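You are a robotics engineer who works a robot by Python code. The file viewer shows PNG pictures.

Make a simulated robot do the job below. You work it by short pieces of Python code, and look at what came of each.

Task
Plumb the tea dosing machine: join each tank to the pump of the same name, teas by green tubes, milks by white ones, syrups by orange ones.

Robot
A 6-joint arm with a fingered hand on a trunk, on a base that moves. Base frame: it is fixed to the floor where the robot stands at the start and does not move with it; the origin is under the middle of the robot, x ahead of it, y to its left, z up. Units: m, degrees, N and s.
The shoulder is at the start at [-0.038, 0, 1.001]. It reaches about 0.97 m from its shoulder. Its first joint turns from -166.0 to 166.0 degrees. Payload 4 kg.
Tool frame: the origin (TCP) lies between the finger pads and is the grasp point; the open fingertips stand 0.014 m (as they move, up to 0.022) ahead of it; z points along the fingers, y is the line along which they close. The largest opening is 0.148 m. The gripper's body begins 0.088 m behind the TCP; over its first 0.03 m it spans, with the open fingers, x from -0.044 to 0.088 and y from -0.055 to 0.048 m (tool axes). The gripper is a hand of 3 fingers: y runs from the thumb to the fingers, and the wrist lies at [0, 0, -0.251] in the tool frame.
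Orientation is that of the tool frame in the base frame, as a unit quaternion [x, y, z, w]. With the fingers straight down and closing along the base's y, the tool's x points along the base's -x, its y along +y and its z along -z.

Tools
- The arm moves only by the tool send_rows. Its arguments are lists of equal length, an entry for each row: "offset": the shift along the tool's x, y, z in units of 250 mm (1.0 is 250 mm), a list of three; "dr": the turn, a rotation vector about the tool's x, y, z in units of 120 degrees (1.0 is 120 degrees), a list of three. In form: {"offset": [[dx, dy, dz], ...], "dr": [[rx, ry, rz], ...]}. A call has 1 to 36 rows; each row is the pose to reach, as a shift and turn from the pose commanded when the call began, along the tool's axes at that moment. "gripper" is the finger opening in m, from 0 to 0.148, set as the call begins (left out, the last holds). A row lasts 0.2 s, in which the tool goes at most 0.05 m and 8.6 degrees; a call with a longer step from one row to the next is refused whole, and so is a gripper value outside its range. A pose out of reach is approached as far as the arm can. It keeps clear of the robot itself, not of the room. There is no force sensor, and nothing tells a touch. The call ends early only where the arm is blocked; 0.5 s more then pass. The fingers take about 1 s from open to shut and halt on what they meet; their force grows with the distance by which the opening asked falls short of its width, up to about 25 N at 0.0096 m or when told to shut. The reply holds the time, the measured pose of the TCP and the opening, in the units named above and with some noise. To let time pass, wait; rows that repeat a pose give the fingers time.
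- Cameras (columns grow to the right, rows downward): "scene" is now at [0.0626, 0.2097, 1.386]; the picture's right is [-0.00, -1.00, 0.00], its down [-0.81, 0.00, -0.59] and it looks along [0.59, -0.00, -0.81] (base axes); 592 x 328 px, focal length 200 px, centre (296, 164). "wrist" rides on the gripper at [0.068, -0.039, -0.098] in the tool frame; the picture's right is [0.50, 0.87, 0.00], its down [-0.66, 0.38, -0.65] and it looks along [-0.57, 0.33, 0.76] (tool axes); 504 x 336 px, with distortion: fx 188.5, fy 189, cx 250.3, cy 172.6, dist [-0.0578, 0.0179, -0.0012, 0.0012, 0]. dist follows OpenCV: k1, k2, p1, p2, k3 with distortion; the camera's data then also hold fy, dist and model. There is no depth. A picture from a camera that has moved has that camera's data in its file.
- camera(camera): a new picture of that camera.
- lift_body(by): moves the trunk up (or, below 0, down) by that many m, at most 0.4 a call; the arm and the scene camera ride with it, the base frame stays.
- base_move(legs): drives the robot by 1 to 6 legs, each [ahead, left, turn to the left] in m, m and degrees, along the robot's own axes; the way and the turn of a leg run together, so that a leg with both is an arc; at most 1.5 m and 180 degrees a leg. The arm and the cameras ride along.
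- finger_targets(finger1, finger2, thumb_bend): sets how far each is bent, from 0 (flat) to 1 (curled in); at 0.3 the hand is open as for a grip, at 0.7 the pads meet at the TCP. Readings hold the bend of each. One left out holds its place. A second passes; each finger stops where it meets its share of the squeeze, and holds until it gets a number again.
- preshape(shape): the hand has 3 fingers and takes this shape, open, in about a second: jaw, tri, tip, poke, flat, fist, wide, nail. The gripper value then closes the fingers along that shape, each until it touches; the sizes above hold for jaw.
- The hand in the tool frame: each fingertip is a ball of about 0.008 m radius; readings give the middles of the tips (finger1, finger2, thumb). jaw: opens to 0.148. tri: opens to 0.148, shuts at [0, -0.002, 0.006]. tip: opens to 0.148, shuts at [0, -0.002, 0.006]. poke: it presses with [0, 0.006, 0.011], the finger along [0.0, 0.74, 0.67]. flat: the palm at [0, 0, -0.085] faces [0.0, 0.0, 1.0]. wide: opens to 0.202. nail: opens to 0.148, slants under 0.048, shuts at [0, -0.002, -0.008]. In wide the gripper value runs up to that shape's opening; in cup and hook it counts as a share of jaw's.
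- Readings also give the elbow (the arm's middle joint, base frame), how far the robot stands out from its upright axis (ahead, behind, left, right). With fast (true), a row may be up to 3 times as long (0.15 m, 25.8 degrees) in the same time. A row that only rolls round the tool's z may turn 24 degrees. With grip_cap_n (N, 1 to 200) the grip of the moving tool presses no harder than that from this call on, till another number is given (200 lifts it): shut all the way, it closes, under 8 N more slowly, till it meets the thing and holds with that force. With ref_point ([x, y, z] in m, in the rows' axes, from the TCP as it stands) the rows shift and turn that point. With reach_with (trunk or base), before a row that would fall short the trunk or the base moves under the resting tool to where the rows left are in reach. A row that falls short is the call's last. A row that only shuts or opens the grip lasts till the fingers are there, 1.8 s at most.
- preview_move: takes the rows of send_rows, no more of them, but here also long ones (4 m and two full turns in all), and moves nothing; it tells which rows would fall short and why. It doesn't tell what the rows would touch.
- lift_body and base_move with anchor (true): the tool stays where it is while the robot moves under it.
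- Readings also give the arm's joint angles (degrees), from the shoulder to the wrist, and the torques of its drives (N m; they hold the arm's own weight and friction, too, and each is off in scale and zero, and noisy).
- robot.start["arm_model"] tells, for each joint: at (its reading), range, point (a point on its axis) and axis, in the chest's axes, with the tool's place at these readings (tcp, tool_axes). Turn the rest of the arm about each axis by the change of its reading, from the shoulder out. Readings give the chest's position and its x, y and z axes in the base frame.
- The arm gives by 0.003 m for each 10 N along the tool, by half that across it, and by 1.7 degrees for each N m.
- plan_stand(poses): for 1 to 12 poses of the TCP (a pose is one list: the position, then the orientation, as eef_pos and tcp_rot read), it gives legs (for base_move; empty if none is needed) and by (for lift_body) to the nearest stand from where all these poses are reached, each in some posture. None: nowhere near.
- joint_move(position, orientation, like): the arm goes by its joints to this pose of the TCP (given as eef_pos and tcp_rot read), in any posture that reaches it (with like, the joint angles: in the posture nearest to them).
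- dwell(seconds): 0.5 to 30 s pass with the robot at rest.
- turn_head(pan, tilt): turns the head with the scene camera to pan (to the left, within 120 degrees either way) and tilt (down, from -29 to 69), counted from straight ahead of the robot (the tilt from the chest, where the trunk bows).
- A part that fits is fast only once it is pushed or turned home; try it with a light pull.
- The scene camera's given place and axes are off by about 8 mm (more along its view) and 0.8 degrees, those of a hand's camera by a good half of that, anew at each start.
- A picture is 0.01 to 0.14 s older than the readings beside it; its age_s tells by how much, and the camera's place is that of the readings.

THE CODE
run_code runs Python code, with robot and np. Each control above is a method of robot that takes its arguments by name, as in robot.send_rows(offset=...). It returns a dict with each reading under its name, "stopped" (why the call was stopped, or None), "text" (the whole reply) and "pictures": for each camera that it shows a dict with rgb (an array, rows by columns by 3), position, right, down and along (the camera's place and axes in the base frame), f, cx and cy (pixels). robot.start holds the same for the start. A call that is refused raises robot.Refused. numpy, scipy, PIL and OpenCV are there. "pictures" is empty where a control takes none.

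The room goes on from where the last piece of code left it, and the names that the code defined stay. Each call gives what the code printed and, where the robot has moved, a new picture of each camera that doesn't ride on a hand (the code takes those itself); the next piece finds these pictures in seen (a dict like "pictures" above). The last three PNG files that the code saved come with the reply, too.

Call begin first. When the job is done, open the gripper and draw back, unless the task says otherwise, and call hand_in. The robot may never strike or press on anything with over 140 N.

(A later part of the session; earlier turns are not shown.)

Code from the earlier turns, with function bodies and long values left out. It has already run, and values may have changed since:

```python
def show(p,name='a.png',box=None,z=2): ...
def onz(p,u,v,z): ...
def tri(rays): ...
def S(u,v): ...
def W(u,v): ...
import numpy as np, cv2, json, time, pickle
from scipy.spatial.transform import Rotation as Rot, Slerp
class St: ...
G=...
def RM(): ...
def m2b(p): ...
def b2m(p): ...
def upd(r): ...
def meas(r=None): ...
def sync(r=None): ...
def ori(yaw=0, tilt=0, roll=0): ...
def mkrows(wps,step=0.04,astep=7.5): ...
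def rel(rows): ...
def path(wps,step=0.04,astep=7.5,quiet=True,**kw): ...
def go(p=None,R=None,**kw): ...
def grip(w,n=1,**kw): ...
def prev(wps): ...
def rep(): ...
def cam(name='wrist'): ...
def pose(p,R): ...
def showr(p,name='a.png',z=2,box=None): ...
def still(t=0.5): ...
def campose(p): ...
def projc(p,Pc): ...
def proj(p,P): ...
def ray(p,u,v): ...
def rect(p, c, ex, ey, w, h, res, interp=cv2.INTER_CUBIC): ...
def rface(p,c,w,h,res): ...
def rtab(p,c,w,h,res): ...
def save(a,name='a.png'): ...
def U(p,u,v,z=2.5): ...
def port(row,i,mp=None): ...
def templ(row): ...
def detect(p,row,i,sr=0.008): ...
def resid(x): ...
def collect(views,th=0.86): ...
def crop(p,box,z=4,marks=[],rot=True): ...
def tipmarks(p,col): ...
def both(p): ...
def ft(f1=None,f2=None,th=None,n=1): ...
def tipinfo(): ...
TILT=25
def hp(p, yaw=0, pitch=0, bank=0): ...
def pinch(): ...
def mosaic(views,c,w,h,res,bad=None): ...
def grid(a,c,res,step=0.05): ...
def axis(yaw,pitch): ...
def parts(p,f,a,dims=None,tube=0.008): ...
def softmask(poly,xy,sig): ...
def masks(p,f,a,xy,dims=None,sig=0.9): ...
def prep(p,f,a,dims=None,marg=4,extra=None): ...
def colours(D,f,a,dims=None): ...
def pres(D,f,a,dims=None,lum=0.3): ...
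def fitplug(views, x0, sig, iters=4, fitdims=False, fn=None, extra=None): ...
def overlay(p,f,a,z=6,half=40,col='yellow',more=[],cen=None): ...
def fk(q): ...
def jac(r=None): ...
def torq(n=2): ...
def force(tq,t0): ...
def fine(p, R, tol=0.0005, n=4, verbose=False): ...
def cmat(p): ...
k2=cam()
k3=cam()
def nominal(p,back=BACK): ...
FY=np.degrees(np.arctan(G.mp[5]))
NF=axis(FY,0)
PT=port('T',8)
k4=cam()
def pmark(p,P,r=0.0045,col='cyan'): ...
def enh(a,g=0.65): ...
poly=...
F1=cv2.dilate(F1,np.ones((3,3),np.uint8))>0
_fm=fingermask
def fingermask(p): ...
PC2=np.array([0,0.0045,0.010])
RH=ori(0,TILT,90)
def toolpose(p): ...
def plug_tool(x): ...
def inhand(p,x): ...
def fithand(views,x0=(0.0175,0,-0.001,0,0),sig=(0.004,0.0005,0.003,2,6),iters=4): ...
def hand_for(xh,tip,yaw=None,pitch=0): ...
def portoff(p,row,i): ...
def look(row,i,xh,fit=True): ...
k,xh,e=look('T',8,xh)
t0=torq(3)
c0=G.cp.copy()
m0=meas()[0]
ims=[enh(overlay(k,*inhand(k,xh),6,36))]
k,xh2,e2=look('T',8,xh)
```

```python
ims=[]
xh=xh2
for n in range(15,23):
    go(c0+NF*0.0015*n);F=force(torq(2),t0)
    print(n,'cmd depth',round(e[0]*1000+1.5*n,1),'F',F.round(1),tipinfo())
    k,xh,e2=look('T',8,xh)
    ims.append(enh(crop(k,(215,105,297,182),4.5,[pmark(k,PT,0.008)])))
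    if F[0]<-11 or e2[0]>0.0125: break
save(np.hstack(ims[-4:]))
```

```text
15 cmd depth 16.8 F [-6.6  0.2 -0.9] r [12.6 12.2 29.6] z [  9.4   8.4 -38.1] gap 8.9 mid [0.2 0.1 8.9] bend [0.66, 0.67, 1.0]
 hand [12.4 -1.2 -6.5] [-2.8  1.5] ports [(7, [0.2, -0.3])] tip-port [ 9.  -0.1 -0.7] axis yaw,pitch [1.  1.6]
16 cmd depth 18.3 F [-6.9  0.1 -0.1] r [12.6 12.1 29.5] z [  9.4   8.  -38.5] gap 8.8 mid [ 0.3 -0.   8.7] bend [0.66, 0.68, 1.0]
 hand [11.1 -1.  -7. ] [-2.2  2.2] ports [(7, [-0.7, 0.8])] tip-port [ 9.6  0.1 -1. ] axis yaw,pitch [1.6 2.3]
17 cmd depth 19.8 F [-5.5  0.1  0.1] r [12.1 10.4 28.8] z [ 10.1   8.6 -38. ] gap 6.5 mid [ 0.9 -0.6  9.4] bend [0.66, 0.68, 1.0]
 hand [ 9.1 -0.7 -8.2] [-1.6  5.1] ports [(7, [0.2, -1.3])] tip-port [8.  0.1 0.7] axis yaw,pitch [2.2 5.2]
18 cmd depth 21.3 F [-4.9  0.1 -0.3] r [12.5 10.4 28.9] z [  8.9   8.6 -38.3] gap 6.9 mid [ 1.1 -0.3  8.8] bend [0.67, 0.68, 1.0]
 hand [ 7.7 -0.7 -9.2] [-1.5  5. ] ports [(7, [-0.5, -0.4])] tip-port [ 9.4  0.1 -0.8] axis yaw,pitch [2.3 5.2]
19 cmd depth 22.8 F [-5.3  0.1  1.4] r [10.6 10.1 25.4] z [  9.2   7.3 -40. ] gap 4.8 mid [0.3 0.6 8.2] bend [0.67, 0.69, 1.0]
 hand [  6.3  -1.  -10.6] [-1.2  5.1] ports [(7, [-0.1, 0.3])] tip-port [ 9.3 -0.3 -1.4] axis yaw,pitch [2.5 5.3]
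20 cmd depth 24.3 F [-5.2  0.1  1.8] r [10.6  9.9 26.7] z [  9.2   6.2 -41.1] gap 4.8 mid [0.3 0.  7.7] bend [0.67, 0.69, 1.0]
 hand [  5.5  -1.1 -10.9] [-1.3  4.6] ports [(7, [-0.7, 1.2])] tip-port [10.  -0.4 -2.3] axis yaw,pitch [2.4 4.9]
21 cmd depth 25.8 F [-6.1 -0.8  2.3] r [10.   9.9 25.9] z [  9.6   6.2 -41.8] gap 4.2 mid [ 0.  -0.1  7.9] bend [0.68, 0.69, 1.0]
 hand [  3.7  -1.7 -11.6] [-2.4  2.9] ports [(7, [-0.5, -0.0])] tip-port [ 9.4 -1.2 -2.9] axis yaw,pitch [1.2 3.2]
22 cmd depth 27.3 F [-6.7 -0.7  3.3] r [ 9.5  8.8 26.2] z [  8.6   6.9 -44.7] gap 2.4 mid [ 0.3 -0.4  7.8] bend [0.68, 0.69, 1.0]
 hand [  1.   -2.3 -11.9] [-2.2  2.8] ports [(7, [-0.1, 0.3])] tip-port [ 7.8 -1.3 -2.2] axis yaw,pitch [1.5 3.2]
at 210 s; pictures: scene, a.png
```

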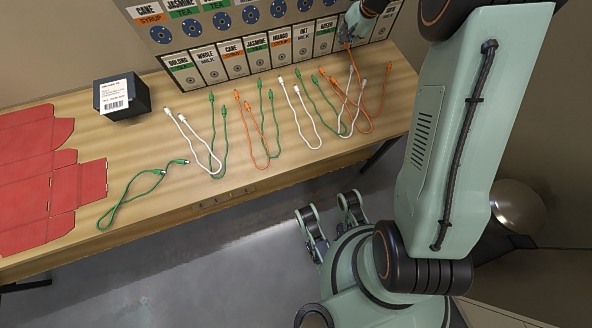

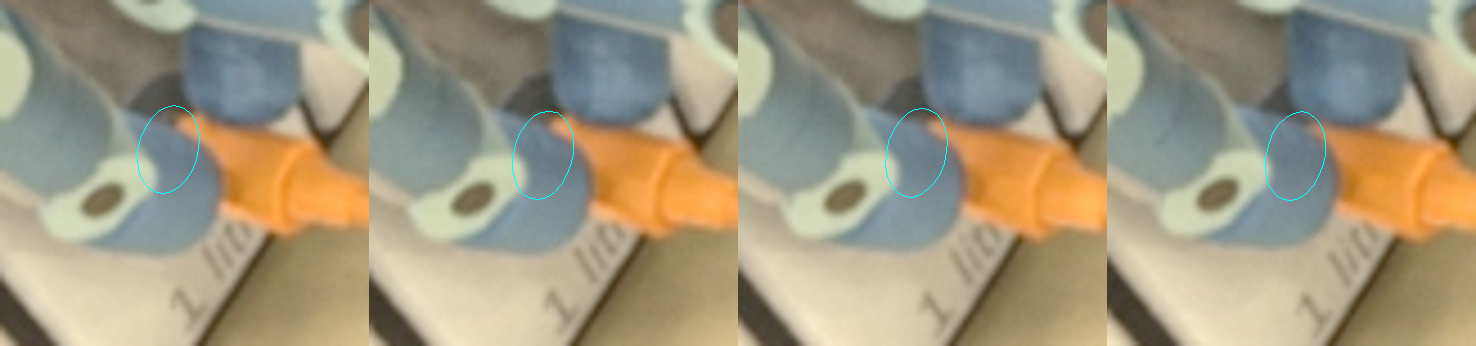

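```python
go(G.cp-NF*0.007);print(force(torq(2),t0).round(1),tipinfo())
ft(0.64,0.64);print(force(torq(2),t0).round(1),tipinfo())
go(G.cp-NF*0.006);ft(0.61,0.61)
go(G.cp+np.array([-0.015,0,0.03]),step=0.012);still();v1=cam()
go(*hp(PT+[-0.04,0.02,0.05],-25));still();v2=cam();rep()
go(*hp(PT+[-0.055,0.05,0.02],-10));still();v3=cam()
xs=fitplug([v1,v2,v3],np.r_[PT-0.003*NF,FY,0],[.004,.002,.002,4,4],4);print(((xs[:3]-PT)*1000).round(1),xs[3:].round(1),G.fit['sd'])
save(np.vstack([np.hstack([enh(overlay(p,xs[:3],axis(*xs[3:]),6,36,more=[pmark(p,PT,0.014)])) for p in (v1,v2,v3)]),np.hstack([enh(overlay(p,xs[:3],axis(*xs[3:]),6,36,col=None) if 0 else crop(p,tuple(np.r_[proj(p,xs[:3]-0.008*NF).astype(int)-36,proj(p,xs[:3]-0.008*NF).astype(int)+36]),6)) for p in (v1,v2,v3)])]))
```

```text
[2.2 0.1 3.7] r [ 9.4 10.2 27.6] z [ 10.2   7.9 -40.8] gap 2.9 mid [-0.5  2.8  9. ] bend [0.67, 0.68, 1.0]
[-1.4 -0.4 -1.4] r [16.5 18.  28.1] z [  9.6   6.  -38.7] gap 16.3 mid [-1.   6.3  7.8] bend [0.64, 0.65, 1.0]
t 219.3 p [ 0.7713 -0.2132  0.8052] err [-1.3 -0.7  0.5] aerr [-0.1  0.1  0.2] w 0.0369 q [15.0, 16.7, 0.0, 91.0, -2.2, 34.4, 12.9]
[-4.2 -0.7 -1.1] [-0.4  2.7] [0.14331484 0.15617174 0.19928964 0.45649725 0.62380917]
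at 221 s; pictures: scene, a.png
```

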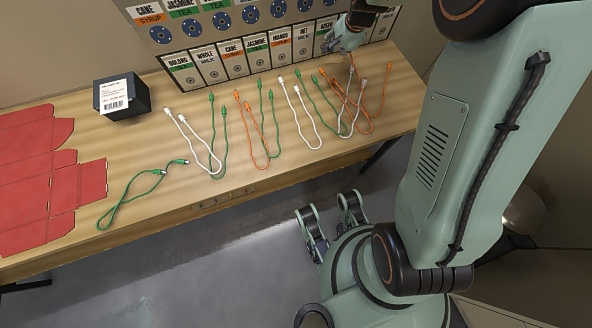

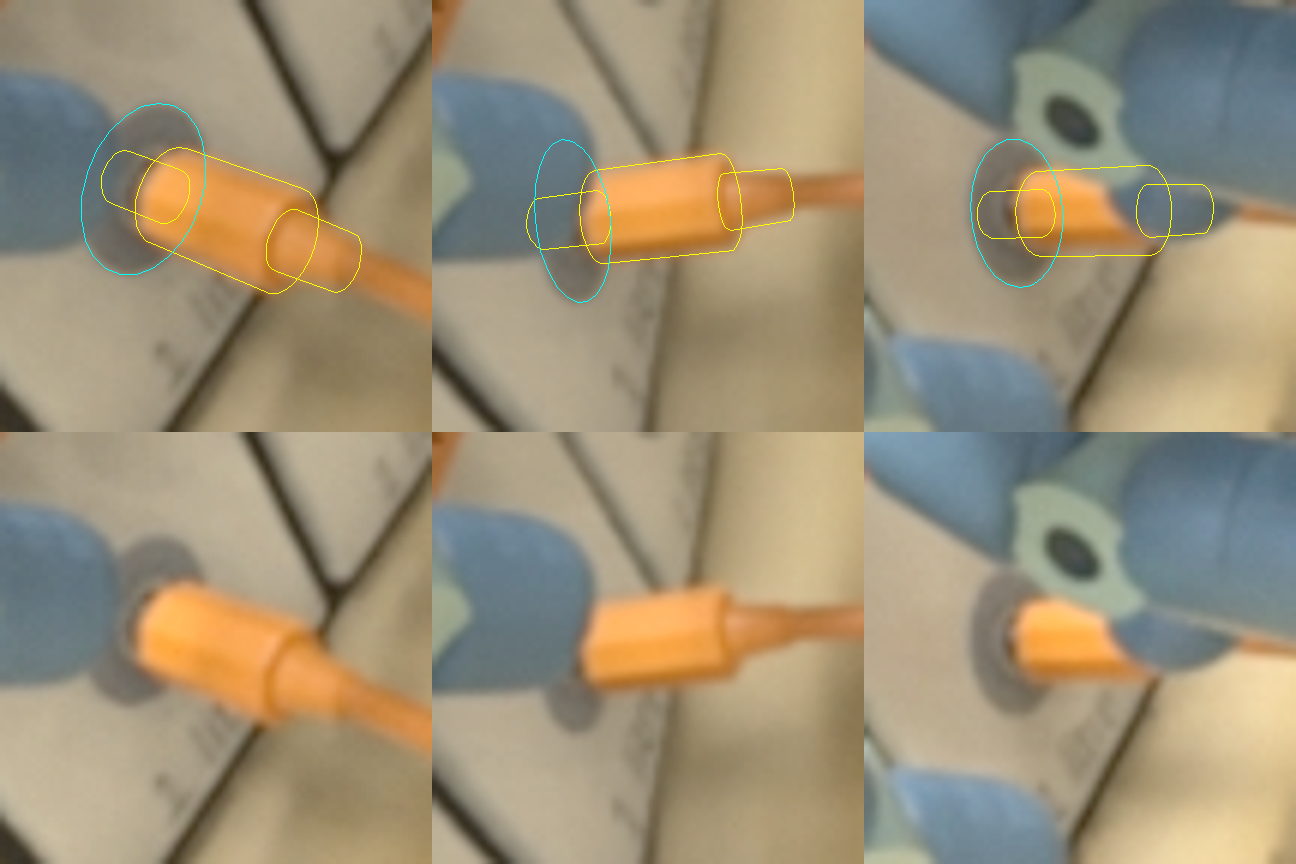

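```python
def hp2(p,yaw=None,pitch=0):
    R=Rot.from_euler('z',FY if yaw is None else yaw,degrees=True).as_matrix()@ori(0,TILT+pitch,90)
    return np.array(p,float)-R@PC2,R
g=PT-NF*(0.004+0.030)+[0,0,-0.001]
go(*hp2(g+[-0.005,0,0.035]));go(*hp2(g),step=0.012);t0=torq(3);rep()
ft(0.8,0.8,None,2);print(tipinfo(),force(torq(2),t0).round(1))
def depthfit(k,row,i,x0=None):
    L=portoff(k,row,i);dl=np.mean([l[1] for l in L],0) if L else np.zeros(3)
    P=port(row,i)+dl
    G.usefm=False
    xs=fitplug([k],np.r_[P-0.002*NF,FY,0],[.004,.0005,.0005,2,2],3,extra=F1);G.usefm=True
    return (xs[:3]-P)*1000,xs
k=cam();d,xs=depthfit(k,'T',8);print(d.round(1))
ims=[enh(overlay(k,xs[:3],axis(*xs[3:]),4,45,more=[pmark(k,PT,0.014)]))]
c0=G.cp.copy()
for n in range(1,11):
    go(c0+NF*0.002*n);F=force(torq(2),t0);k=cam();d,xs=depthfit(k,'T',8)
    print(n,'F',F.round(1),'gap',d.round(1),tipinfo())
    ims.append(enh(overlay(k,xs[:3],axis(*xs[3:]),4,45,more=[pmark(k,PT,0.014)])))
    if F[0]<-15: break
ims=ims[:1]+ims[-7:]
while len(ims)<8: ims.append(ims[-1]*0)
save(np.vstack([np.hstack(ims[:4]),np.hstack(ims[4:])]))
```

```text
t 223.4 p [ 0.7801 -0.2379  0.7595] err [ 0.4 -0.3  0.4] aerr [ 0.1  0.1 -0.2] w 0.0369 q [22.3, 22.9, 0.0, 89.4, 25.8, 33.8, -40.0]
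r [ 5.7  5.6 27.9] z [ -0.8  -1.9 -40.3] gap -6.0 mid [ 0.2 -2.8 -1.4] bend [0.74, 0.74, 1.0] [-0.5  0.   0.6]
[-0.8  0.3 -0.3]
1 F [-2.6  0.5  0.7] gap [-3.6  0.8 -0.8] r [ 7.2  5.6 27.4] z [ -1.9  -1.9 -38.8] gap -4.8 mid [ 0.9 -3.2 -1.9] bend [0.74, 0.74, 1.0]
2 F [-4.4  0.1 -0.1] gap [-4.4  0.8 -0.8] r [ 6.8  6.5 28.6] z [ -2.5  -1.6 -39. ] gap -5.1 mid [ 0.1 -3.8 -2.1] bend [0.74, 0.74, 1.0]
3 F [-6.2  0.3 -0.1] gap [-3.   0.9 -0.8] r [ 8.3  7.4 26.9] z [ -3.6  -2.5 -41.1] gap -4.0 mid [ 0.8 -5.  -3. ] bend [0.75, 0.75, 1.0]
4 F [-8.1  0.3  0.1] gap [-3.1  0.8 -0.8] r [ 8.1  8.3 27.7] z [ -2.6  -3.6 -40.8] gap -5.0 mid [-0.1 -6.1 -3.1] bend [0.75, 0.75, 1.0]
5 F [-10.2   0.5   0.1] gap [-1.9  0.9 -0.8] r [ 9.   8.5 27. ] z [ -3.1  -3.  -40.6] gap -4.7 mid [ 0.2 -6.6 -3. ] bend [0.75, 0.75, 1.0]
6 F [-12.5   0.5   0.2] gap [-0.7  0.9 -0.8] r [10.4  8.9 27.6] z [ -4.1  -4.  -40.2] gap -5.6 mid [ 1.2 -8.  -4. ] bend [0.75, 0.76, 1.0]
7 F [-1.4 -0.3  1.2] gap [-9.5 -1.2  0.8] r [ 6.5  8.1 27.4] z [ -3.6  -2.9 -38.5] gap -6.2 mid [-1.  -5.4 -3.2] bend [0.75, 0.74, 1.0]
8 F [-5.6 -0.2  3.4] gap [-9.4 -1.4  0.8] r [ 7.6  8.1 28.2] z [ -2.7  -2.9 -40.7] gap -6.5 mid [-1.2 -6.1 -2.8] bend [0.75, 0.75, 1.0]
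9 F [-8.1  0.9  3.2] gap [-8.6 -1.2  0.6] r [ 7.8  8.1 27.1] z [ -3.7  -2.9 -40.9] gap -6.1 mid [-1.  -6.1 -3.3] bend [0.76, 0.75, 1.0]
10 F [-10.5   1.1   3.2] gap [-8.9 -1.4  0.7] r [ 8.  10.6 26.2] z [ -4.3  -4.1 -40.4] gap -5.4 mid [-1.7 -7.6 -4.2] bend [0.76, 0.75, 1.0]
at 238 s; pictures: scene, a.png
```

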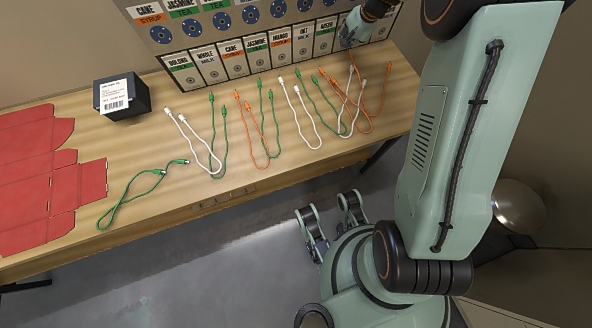

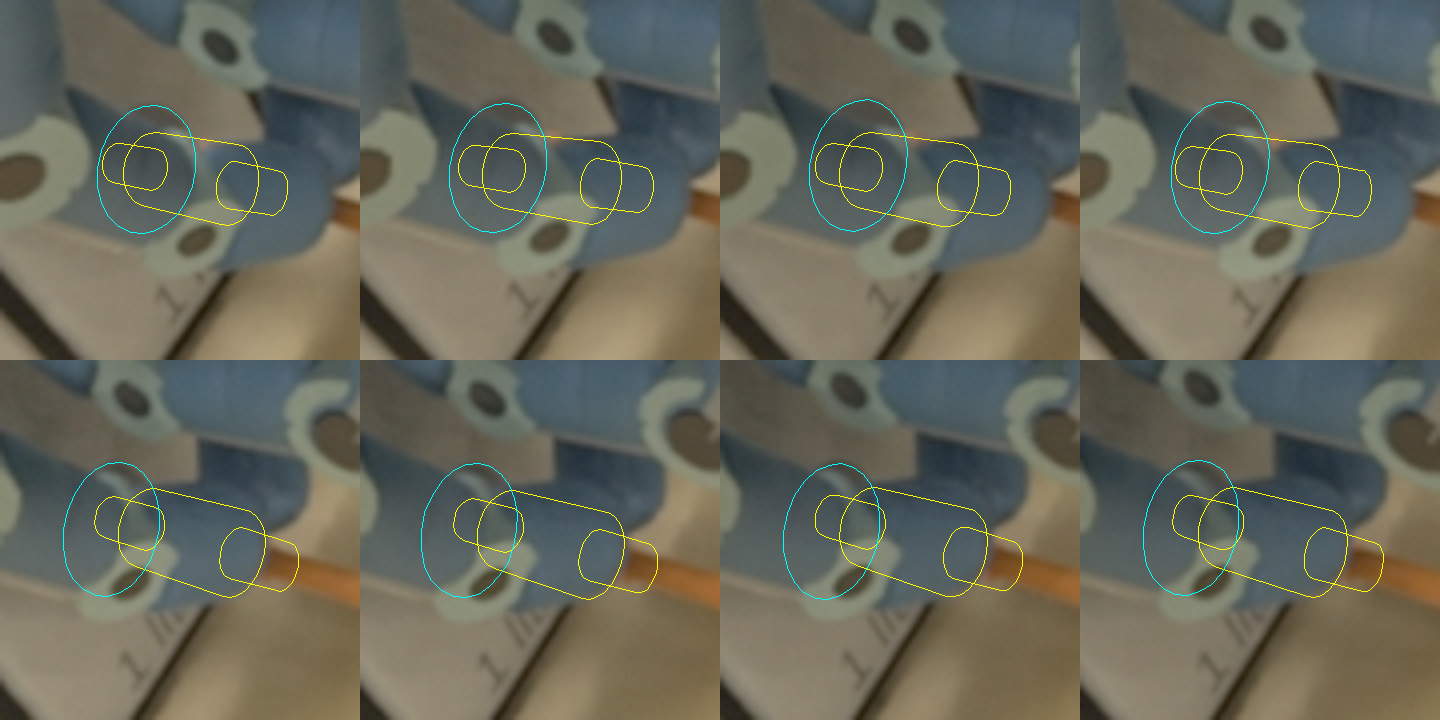

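```python
go(G.cp-NF*0.012+[0,0,0.002]);print(force(torq(2),t0).round(1),tipinfo())
ft(0.61,0.61,None,2);print(tipinfo())
go(G.cp+np.array([-0.005,0,0.03]),step=0.012);still();v1=cam()
go(*hp(PT+[-0.035,0.02,0.055],-30));still();v2=cam();rep()
go(*hp(PT+[-0.06,0.0,0.02],-10));still();v3=cam()
def cr(p,P,h=36,z=6,marks=[]):
    c=proj(p,P).astype(int);return crop(p,(c[0]-h,c[1]-h,c[0]+h,c[1]+h),z,marks,rot=p['name']=='wrist')
xs=fitplug([v1,v2,v3],np.r_[PT-0.002*NF,FY,0],[.004,.002,.002,4,4],4);print(((xs[:3]-PT)*1000).round(1),xs[3:].round(1),G.fit['sd'])
save(np.vstack([np.hstack([enh(overlay(p,xs[:3],axis(*xs[3:]),6,36,more=[pmark(p,PT,0.014)])) for p in (v1,v2,v3)]),np.hstack([enh(cr(p,xs[:3]-0.008*NF)) for p in (v1,v2,v3)])]))
```

```text
[-0.1  0.2  0.2] r [ 4.9  8.4 27.4] z [ -3.   -1.4 -38.6] gap -5.6 mid [-1.6 -4.3 -2.2] bend [0.75, 0.74, 1.0]
r [10.8 23.8 27.7] z [  2.2   5.8 -37.7] gap 14.5 mid [-5.9  8.9  4. ] bend [0.7, 0.61, 0.99]
t 244.6 p [ 0.7776 -0.2116  0.8117] err [-0.4  0.   2. ] aerr [ 0.1 -0.3  0. ] w 0.0365 q [13.7, 17.1, 0.0, 89.2, -7.0, 36.2, 22.6]
[-2.9 -1.  -1. ] [-4.4 -5.3] [0.15692047 0.15057519 0.20742007 0.41109356 0.58316731]
at 246 s; pictures: scene, a.png
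```

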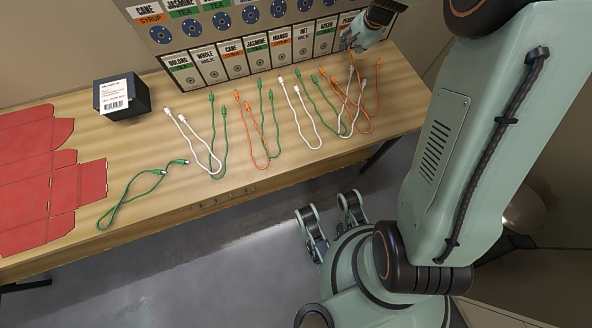

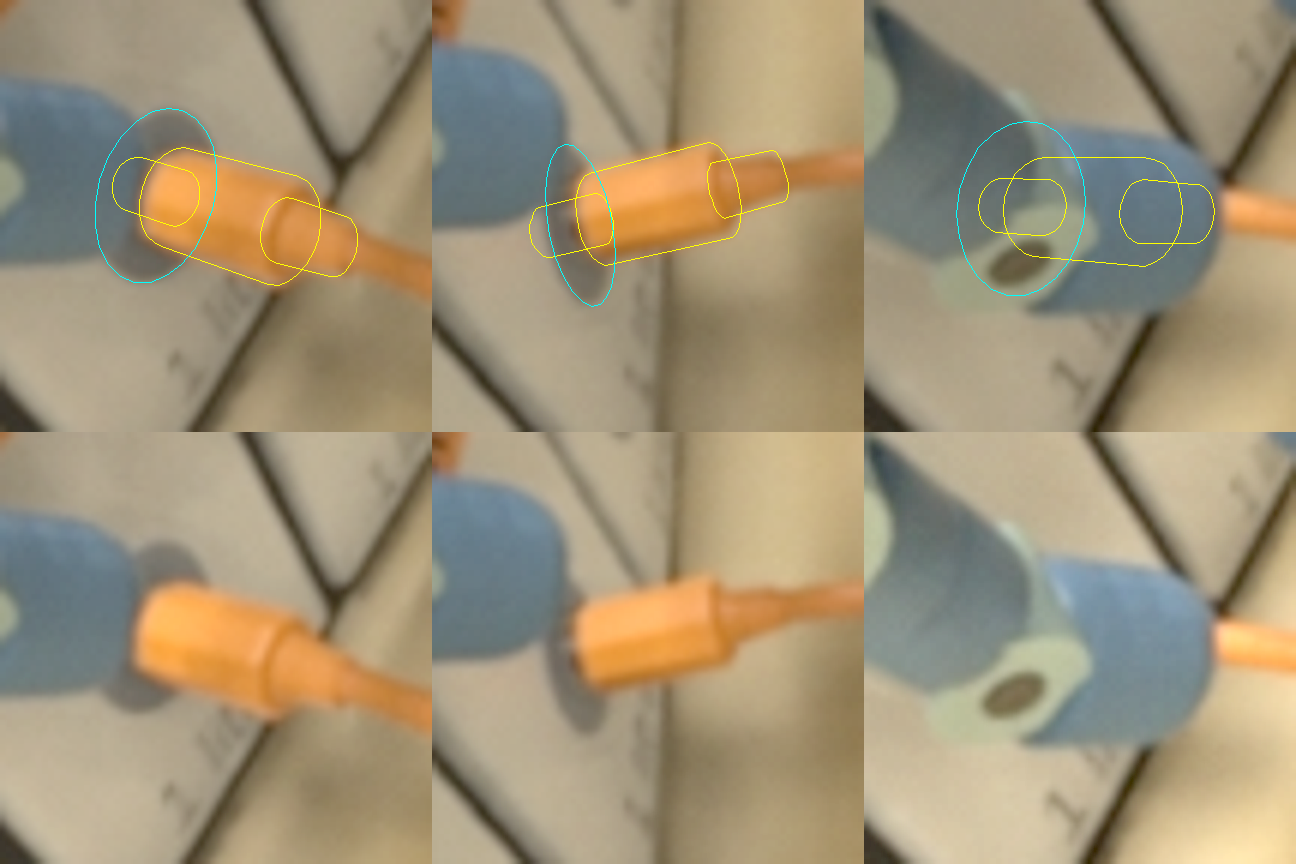

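```python
go(*hp(PT+[-0.08,0.0,0.05],-10))
ft(0.6,0.6,None,2);print(tipinfo())
R=ori(0,5,150);print(prev([(PT+[-0.085,0.03,0.04],R)]))
go(PT+[-0.085,0.03,0.05],R);still();rep();w1=cam();print(campose(w1)[0]-PT)
go(PT+[-0.072,0.02,0.03],R);still();rep();w2=cam();print(campose(w2)[0]-PT)
save(np.hstack([enh(cr(p,PT-0.008*NF,36,8,[pmark(p,PT,0.014)])) for p in (w1,w2)]))
showr(w2,'b.png',2)
```

```text
r [27.2 26.9 28.1] z [  6.5   5.9 -38.3] gap 30.6 mid [ 0.  13.8  6.2] bend [0.6, 0.6, 1.0]
every row is in reach
fingertips at the last pose, as now bent (base frame): [[0.792, 0.001, 0.791], [0.759, -0.031, 0.788], [0.782, -0.026, 0.834]]
t 250.8 p [ 0.7361 -0.2076  0.8043] err [-0.9 -0.8  1.4] aerr [-0.2  0.2 -0.1] w 0.0371 q [18.1, 22.7, 0.0, 77.2, 6.4, 62.3, 40.2]
[-0.05351129  0.09906607  0.16150524]
t 252.0 p [ 0.7492 -0.2179  0.7848] err [-0.9 -1.1  1.9] aerr [-0.1  0.1  0.1] w 0.037 q [18.6, 26.1, 0.0, 74.5, 6.6, 61.5, 39.4]
[-0.04081515  0.08905344  0.14110531]
at 252 s; pictures: scene, a.png, b.png
```

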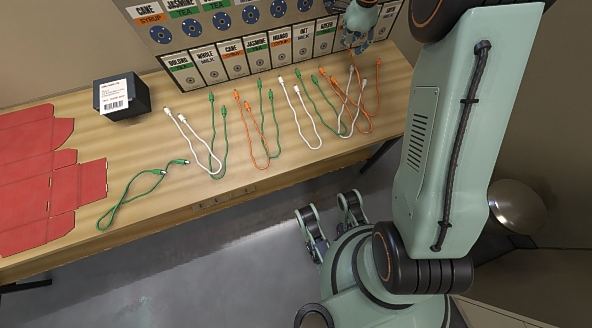

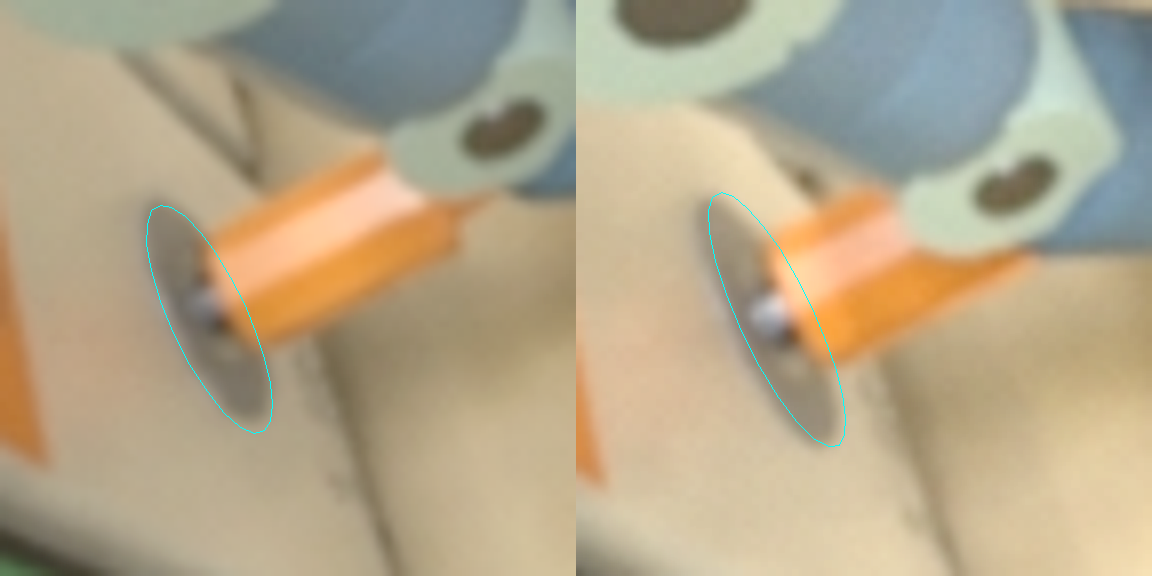

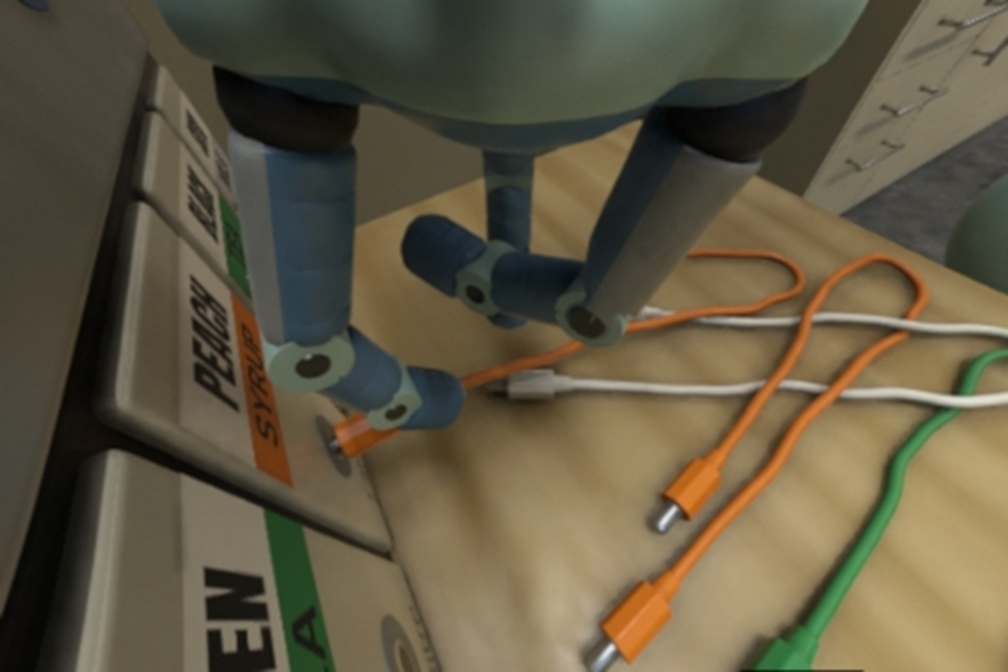

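```python
go(PT+[-0.09,0.02,0.05],R)
g=PT-NF*(0.004+0.018)+[0,0,-0.001]
go(*hp2(g+[-0.03,0,0.04]));go(*hp2(g+[-0.005,0,0.02]));ft(0.62,0.62);go(*hp2(g),step=0.012);t0=torq(3);rep()
ft(0.70,0.70,None,2);print(tipinfo(),force(torq(2),t0).round(1))
k=cam();d,xs=depthfit(k,'T',8);print(d.round(1))
ims=[enh(overlay(k,xs[:3],axis(*xs[3:]),4,45,more=[pmark(k,PT,0.014)]))]
c0=G.cp.copy()
for n in range(1,9):
    go(c0+NF*0.002*n);F=force(torq(2),t0);k=cam();d,xs=depthfit(k,'T',8)
    print(n,'F',F.round(1),'gap',d.round(1),tipinfo())
    ims.append(enh(overlay(k,xs[:3],axis(*xs[3:]),4,45,more=[pmark(k,PT,0.014)])))
    if F[0]<-20: break
ims=ims[:1]+ims[-7:]
while len(ims)<8: ims.append(ims[-1]*0)
save(np.vstack([np.hstack(ims[:4]),np.hstack(ims[4:])]))
```

```text
t 258.2 p [ 0.7912 -0.2379  0.7608] err [-0.5 -0.6  1.7] aerr [ 0.  -0.1  0.1] w 0.0359 q [22.0, 24.3, 0.0, 86.6, 24.9, 34.8, -38.9]
r [14.1 11.7 28.1] z [ 10.    8.4 -38.3] gap 7.6 mid [1.1 5.4 9.2] bend [0.65, 0.66, 1.0] [2.9 0.1 3.7]
[-2.8 -0.  -0.5]
1 F [ 0.9 -0.1  4.2] gap [-3.2 -0.2 -0.3] r [14.2 10.8 27.7] z [  9.4   8.9 -38.3] gap 7.3 mid [1.7 4.4 9.2] bend [0.66, 0.67, 1.0]
2 F [-0.8  0.2  4.9] gap [-2.6  0.  -0.7] r [13.8 11.9 28. ] z [  9.4   8.3 -37.6] gap 8.5 mid [0.8 4.  8.8] bend [0.66, 0.67, 1.0]
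3 F [-2.9  0.2  4.5] gap [-2.8 -0.2 -0.8] r [13.3 11.8 28. ] z [  9.    7.8 -37.4] gap 8.9 mid [0.7 1.6 8.4] bend [0.66, 0.68, 1.0]
4 F [-4.8  0.3  4.7] gap [-2.9 -0.4 -0.6] r [13.9 11.4 28.7] z [  8.4   7.8 -38.5] gap 9.3 mid [1.2 0.4 8.1] bend [0.67, 0.68, 1.0]
5 F [-6.1 -0.2  4.4] gap [-2.4 -0.3 -0.9] r [13.  10.8 27.8] z [  7.9   6.9 -37.3] gap 7.8 mid [ 1.1 -0.6  7.4] bend [0.67, 0.68, 1.0]
6 F [-6.7  0.3  4.2] gap [-3.  -0.7 -0.5] r [13.  10.8 28.2] z [  7.9   6.9 -38. ] gap 7.8 mid [ 1.1 -0.6  7.4] bend [0.67, 0.69, 1.0]
7 F [-9.3  0.1  4. ] gap [-2.4 -0.4 -0.8] r [13.3 11.  28. ] z [  8.    7.4 -37.2] gap 7.8 mid [ 1.2 -2.2  7.7] bend [0.68, 0.69, 1.0]
8 F [-10.9  -0.2   4.8] gap [-2.3 -0.7 -0.8] r [13.3 11.7 28.4] z [  7.9   5.8 -38.2] gap 8.1 mid [ 0.9 -3.4  6.8] bend [0.68, 0.7, 1.0]
at 269 s; pictures: scene, a.png
```

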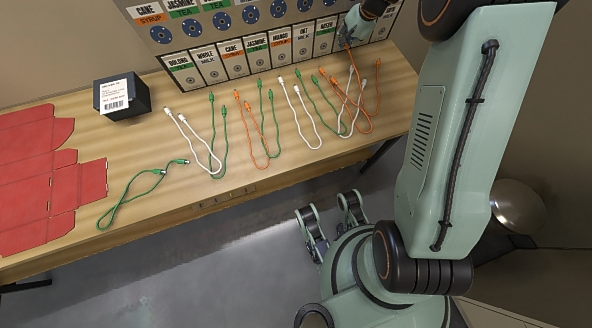

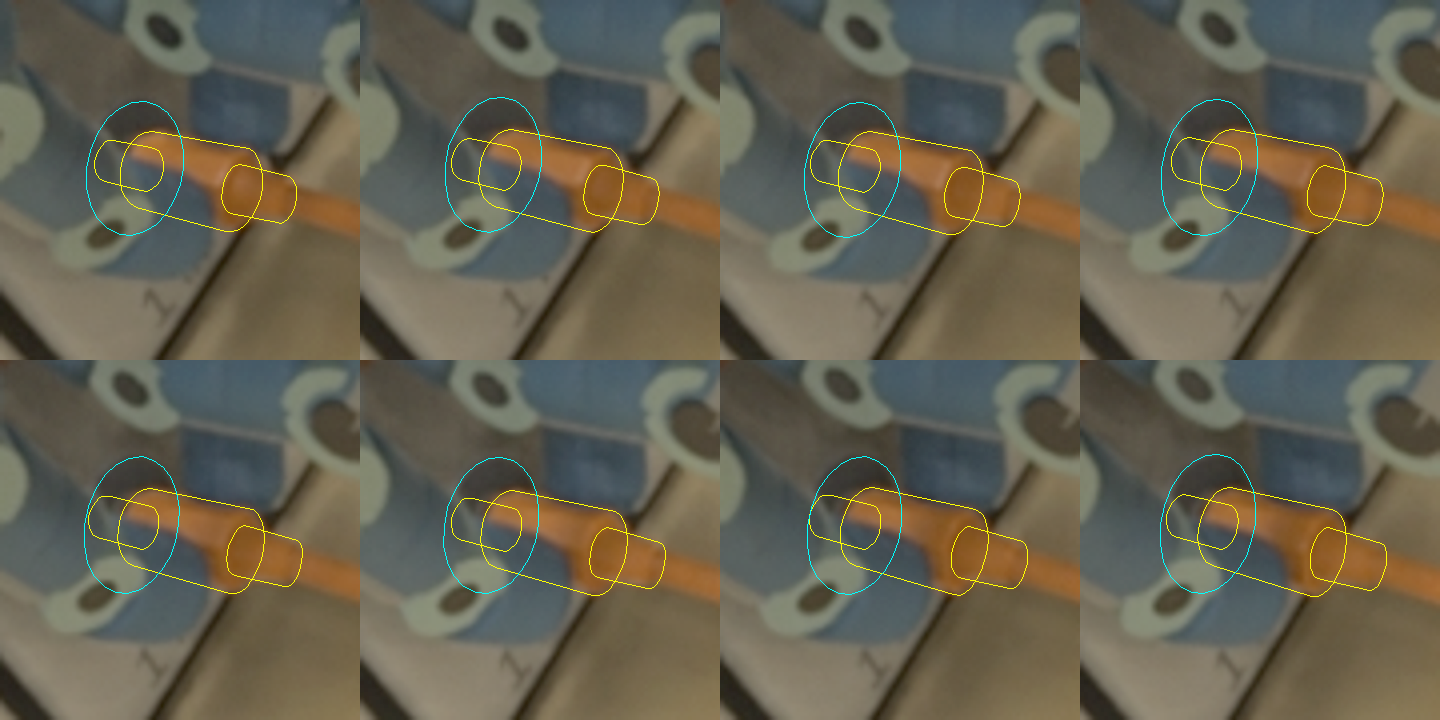

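```python
ims=[]
go(G.cp+[0,0,0.002]);print(force(torq(2),t0).round(1))
c0=G.cp.copy()
for n in range(1,9):
    go(c0+NF*0.0015*n);F=force(torq(2),t0);k=cam();d,xs=depthfit(k,'T',8)
    print(n,'F',F.round(1),'gap',d.round(1),tipinfo())
    ims.append(enh(overlay(k,xs[:3],axis(*xs[3:]),4,45,more=[pmark(k,PT,0.014)])))
    T=np.array(G.last['fingertips'])
    if F[0]<-19 or T[0,0]-T[1,0]<0.0205: break
while len(ims)<8: ims.append(ims[-1]*0)
save(np.vstack([np.hstack(ims[:4]),np.hstack(ims[4:])]))
```

```text
[-8.8 -0.7  1.2]
1 F [-9.5 -1.2  1.8] gap [-2.5 -0.6 -0.7] r [13.3 11.7 27. ] z [  7.9   5.8 -42.1] gap 8.1 mid [ 0.9 -3.4  6.8] bend [0.68, 0.7, 1.0]
2 F [-10.9  -0.7   2.9] gap [-2.2 -0.7 -0.8] r [13.3 11.8 27. ] z [  7.9   6.2 -42.1] gap 7.7 mid [ 1.1 -4.   7. ] bend [0.68, 0.7, 1.0]
3 F [-11.3  -0.8   1.6] gap [-2.2 -0.8 -0.8] r [13.3 12.1 25.7] z [  7.9   6.  -44.6] gap 7.9 mid [ 1.  -4.2  7. ] bend [0.68, 0.7, 1.0]
4 F [-12.7  -0.6   2.9] gap [-1.9 -0.4 -0.9] r [12.3 12.1 24.2] z [  7.6   6.  -43.5] gap 6.9 mid [ 0.6 -4.3  6.8] bend [0.68, 0.71, 1.0]
5 F [-12.   -0.7   3.2] gap [-2.1 -0.6 -0.9] r [12.3 10.7 24. ] z [  7.6   4.9 -44.5] gap 5.7 mid [ 1.2 -4.   6.2] bend [0.68, 0.71, 1.0]
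6 F [-16.8  -0.5   1.9] gap [-1.   0.1 -1.5] r [13.4 10.7 29.7] z [  7.5   5.  -54. ] gap 7.0 mid [ 1.6 -3.8  6.2] bend [0.68, 0.71, 1.0]
7 F [-20.8  -0.6   3.2] gap [-1.3 -0.3 -1.2] r [13.2 11.  17.4] z [  8.6   5.9 -31.4] gap 7.6 mid [ 1.6 -2.8  7.2] bend [0.68, 0.7, 0.99]
at 278 s; pictures: scene, a.png
```

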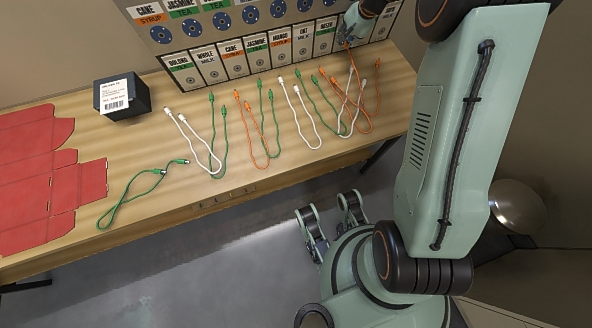

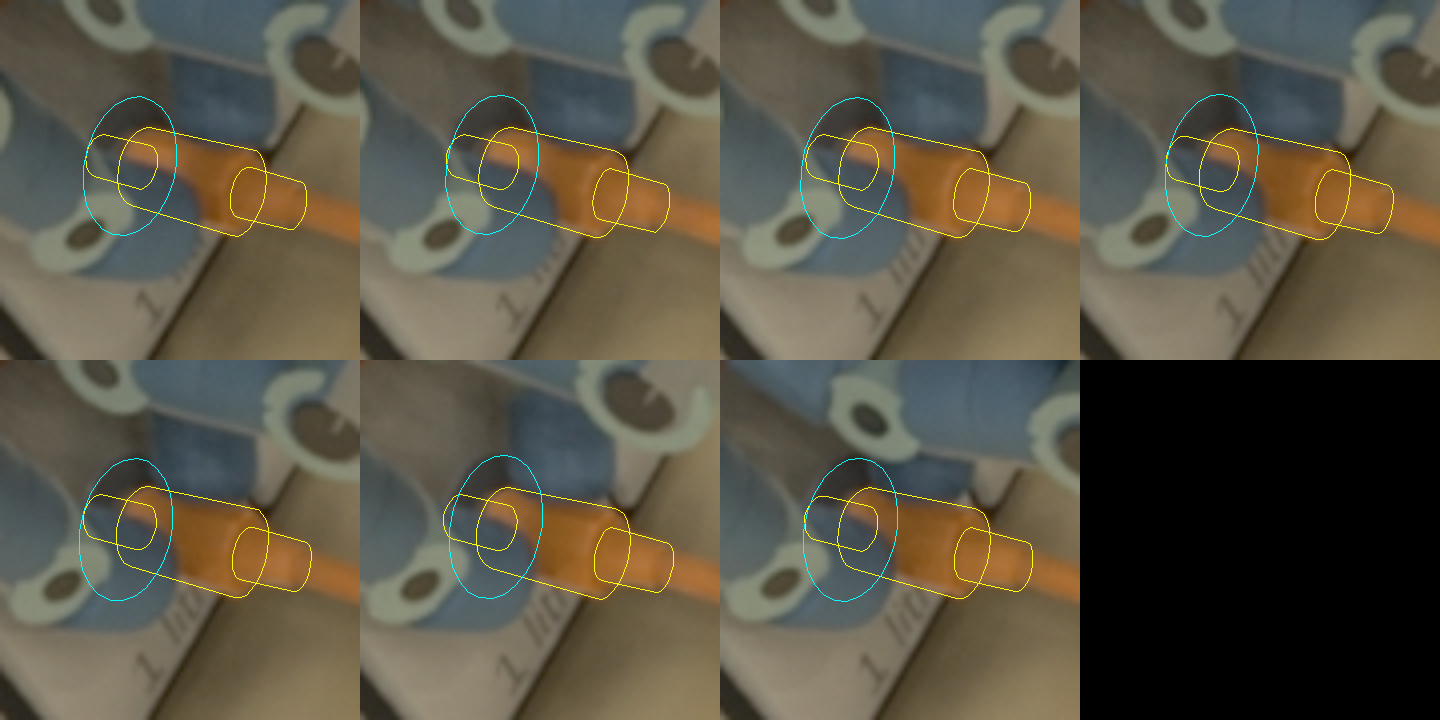

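```python
ims=[]
c0=G.cp.copy()
for n,s_ in enumerate([0.005,0.010,0.014,0.017,0.020,0.022,0.024,0.026]):
    go(c0-NF*s_);F=force(torq(2),t0);k=cam();d,xs=depthfit(k,'T',8)
    print(s_,'F',F.round(1),'gap',d.round(1),tipinfo())
    ims.append(enh(overlay(k,xs[:3],axis(*xs[3:]),4,45,more=[pmark(k,PT,0.014)])))
    if F[0]>5 or d[0]<-5: break
while len(ims)<8: ims.append(ims[-1]*0)
save(np.vstack([np.hstack(ims[:4]),np.hstack(ims[4:])]))
```

```text
0.005 F [-8.9 -0.9  3.1] gap [-1.8 -0.5 -0.8] r [13.5 10.5 19.7] z [  7.8   6.5 -31.5] gap 7.8 mid [ 1.6 -1.8  7.2] bend [0.67, 0.7, 0.98]
0.01 F [-1.5 -1.2  3.7] gap [-1.8 -0.5 -0.7] r [12.1 10.  19.4] z [  9.2   6.6 -30.4] gap 6.2 mid [ 1.1 -0.2  7.9] bend [0.67, 0.69, 0.98]
0.014 F [ 2.1 -0.8  3.3] gap [-1.6 -0.1 -0.9] r [13.3 10.5 18.9] z [  9.2   6.9 -30. ] gap 7.6 mid [1.2 1.8 8. ] bend [0.66, 0.69, 0.96]
0.017 F [ 4.7 -1.5  3.6] gap [-1.3  0.1 -1.2] r [12.6  9.7 20.1] z [ 10.    8.2 -29.2] gap 5.5 mid [1.  3.4 9.1] bend [0.66, 0.68, 1.0]
0.02 F [ 7.1 -1.2  2.2] gap [-2.  -0.1 -0.5] r [13.4 10.7 20. ] z [ 10.1   7.9 -29.2] gap 6.0 mid [1.1 5.1 9. ] bend [0.65, 0.67, 0.98]
at 283 s; pictures: scene, a.png
```

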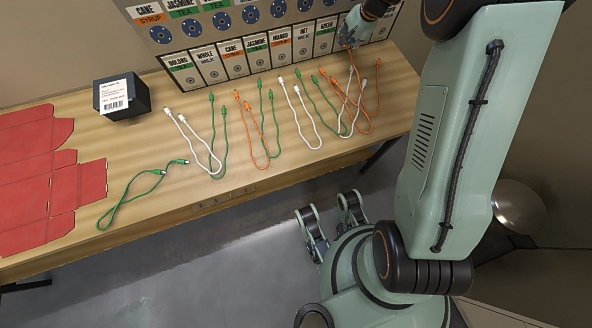

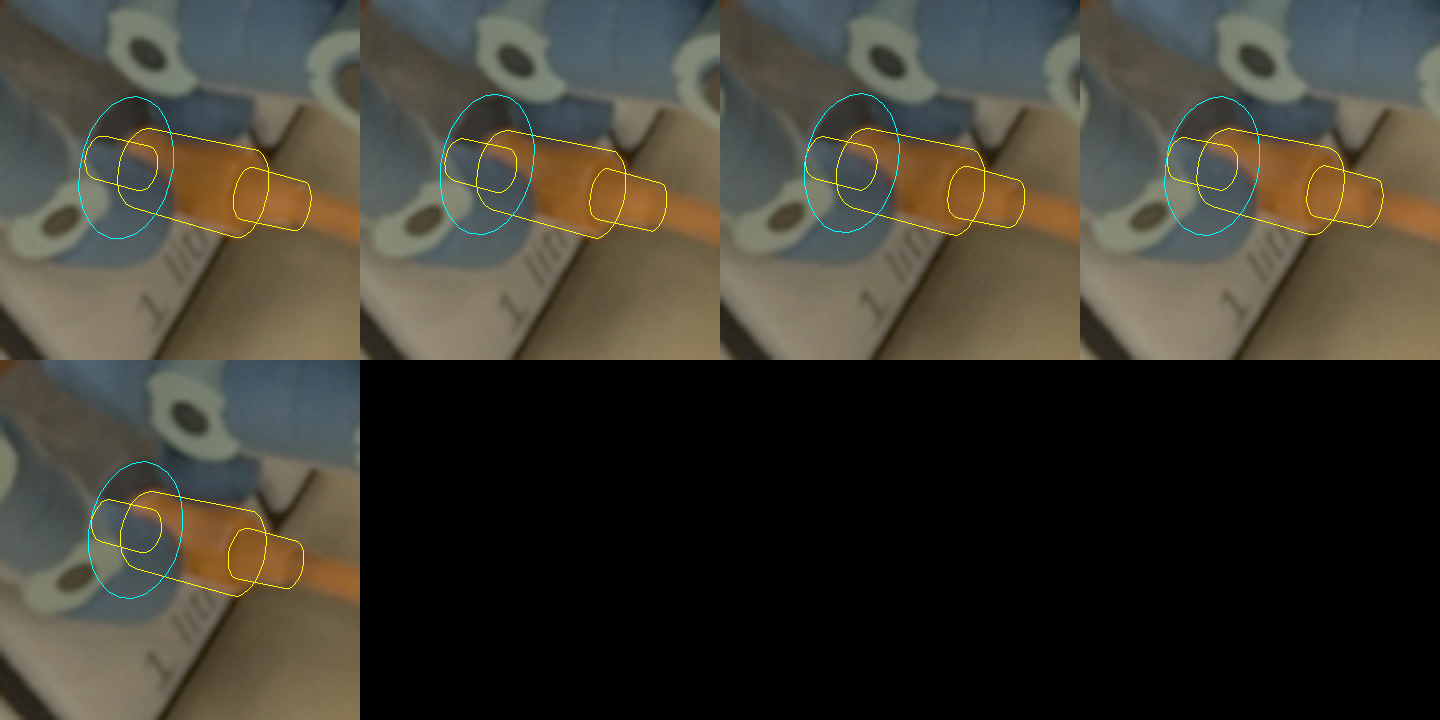

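```python
go(G.cp+NF*0.005);print(force(torq(2),t0).round(1))
ft(0.645,0.645);print(tipinfo())
go(G.cp-NF*0.008);ft(0.6,0.6,1.0,2);print(tipinfo())
go(G.cp+np.array([-0.015,0,0.03]),step=0.012)
go(*hp(PT+[-0.08,0.0,0.05],-10))
R=ori(0,5,150)
go(PT+[-0.085,0.03,0.05],R);still();w3=cam()
save(np.hstack([enh(cr(p,PT-0.008*NF,30,10,[pmark(p,PT,0.014)])) for p in (w1,w3)]))
```

```text
[ 1.9 -0.9  2.7]
r [19.1 19.  19.1] z [  3.5   6.5 -29.9] gap 17.5 mid [0.  9.2 5. ] bend [0.65, 0.64, 0.98]
r [27.  26.8 28.1] z [  5.8   6.4 -38.2] gap 30.3 mid [-0.  13.6  6.1] bend [0.6, 0.6, 1.0]
at 292 s; pictures: scene, a.png
```

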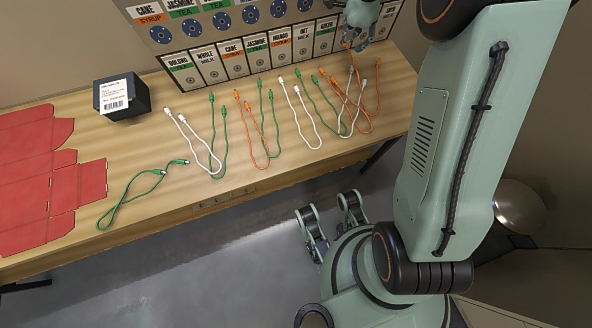

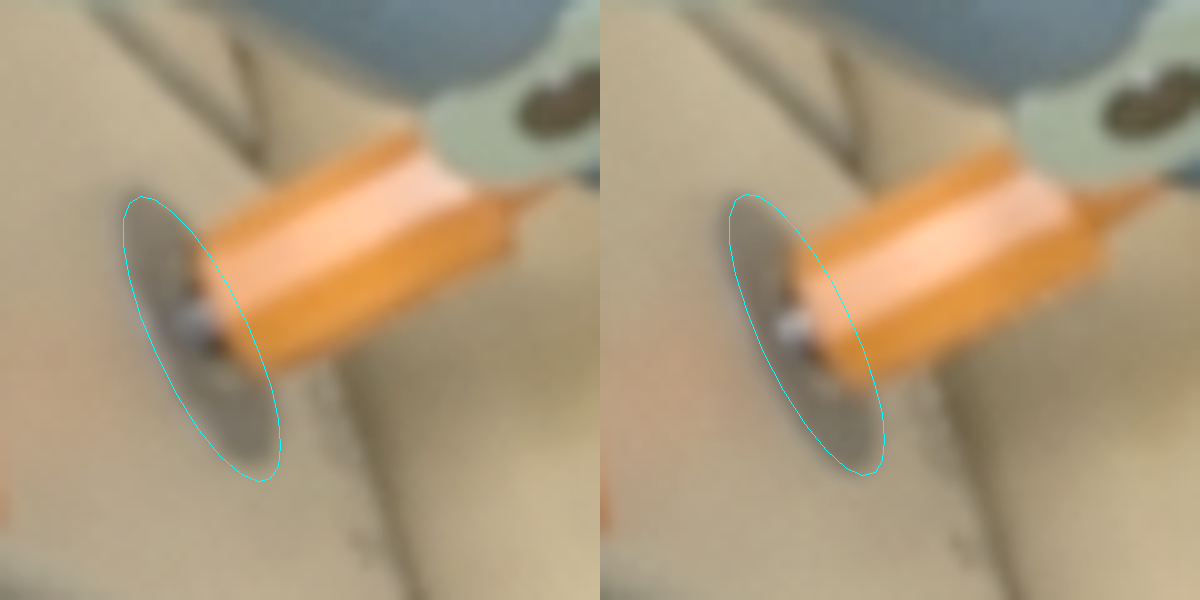

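```python
go(*hp(PT+[-0.08,0.0,0.05],-10))
g=PT-NF*(0.003+0.030)+[0,0,-0.0005]
go(*hp2(g+[-0.01,0,0.035],pitch=20));ft(0.62,0.62);go(*hp2(g,pitch=20),step=0.012);t0=torq(3);rep()
ft(0.69,0.69,None,2);F=force(torq(2),t0);print(tipinfo(),F.round(1))
def snap(k,row,i):
    return enh(cr(k,port(row,i)-0.012*NF,45,4,[pmark(k,port(row,i),0.014)]))
ims=[snap(cam(),'T',8)]
for n in range(1,15):
    go(G.cp+NF*0.002+np.array([0,np.clip(F[1]*0.0004,-.001,.001),np.clip(F[2]*0.0004,-.0012,.0012)]));F=force(torq(2),t0);k=cam()
    T=np.array(G.last['fingertips']);p_,R_=meas();mid=p_+R_@(T[0]+T[1])/2-PT
    print(n,'F',F.round(1),'tips rel port',(mid*1000).round(1),tipinfo())
    ims.append(snap(k,'T',8))
    if F[0]<-20 or mid[0]>-0.02: break
ims=ims[:1]+ims[-7:]
while len(ims)<8: ims.append(ims[-1]*0)
save(np.vstack([np.hstack(ims[:4]),np.hstack(ims[4:])]))
```

```text
t 298.9 p [ 0.7788 -0.2372  0.759 ] err [0.  0.3 2.7] aerr [ 0.2 -0.1 -0.1] w 0.0361 q [25.3, 19.4, 0.0, 106.7, 95.6, 22.1, -110.1]
r [10.6 10.3 28.4] z [  5.6   5.8 -37.4] gap 2.8 mid [0.3 4.6 5.7] bend [0.69, 0.69, 1.0] [ 0.1 -0.2  0.3]
1 F [-3.  -0.3 -0. ] tips rel port [-36.2  -0.8   6.3] r [ 9.   9.3 28.2] z [  6.4   6.1 -40.1] gap -0.1 mid [-0.3  4.6  6.2] bend [0.69, 0.69, 1.0]
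2 F [-5.5  0.4  1.6] tips rel port [-36.5  -2.8   4.7] r [ 8.6 11.  27.9] z [  5.9   5.2 -41.1] gap 1.9 mid [-0.9  4.1  5.5] bend [0.69, 0.69, 1.0]
3 F [-9.5  0.8  1.5] tips rel port [-34.6  -2.5   5.2] r [ 6.6  9.8 28.1] z [  4.9   4.2 -40.9] gap -1.0 mid [-1.3  3.4  4.6] bend [0.71, 0.7, 1.0]
4 F [-10.7   0.1   1.8] tips rel port [-32.3  -0.    7.7] r [11.8  8.8 27.6] z [  4.2   5.3 -39.6] gap 1.0 mid [1.6 5.9 4.8] bend [0.69, 0.7, 1.0]
5 F [-13.1   2.2   3. ] tips rel port [-32.9  -2.4   4.9] r [ 7.  10.1 27.5] z [  6.6   6.2 -39.8] gap 0.2 mid [-1.5  2.6  6.4] bend [0.71, 0.7, 1.0]
6 F [-18.1  -1.    0.3] tips rel port [-32.9   0.    8.9] r [ 9.5  7.8 28.3] z [  3.6   4.4 -37.7] gap -0.6 mid [0.6 4.  4. ] bend [0.7, 0.7, 1.0]
7 F [-20.3   2.7   3.1] tips rel port [-33.1  -1.2   7.7] r [ 5.9  9.6 28.2] z [  5.2   4.8 -41.1] gap -0.6 mid [-1.8  0.7  5. ] bend [0.71, 0.7, 1.0]
at 310 s; pictures: scene, a.png
```

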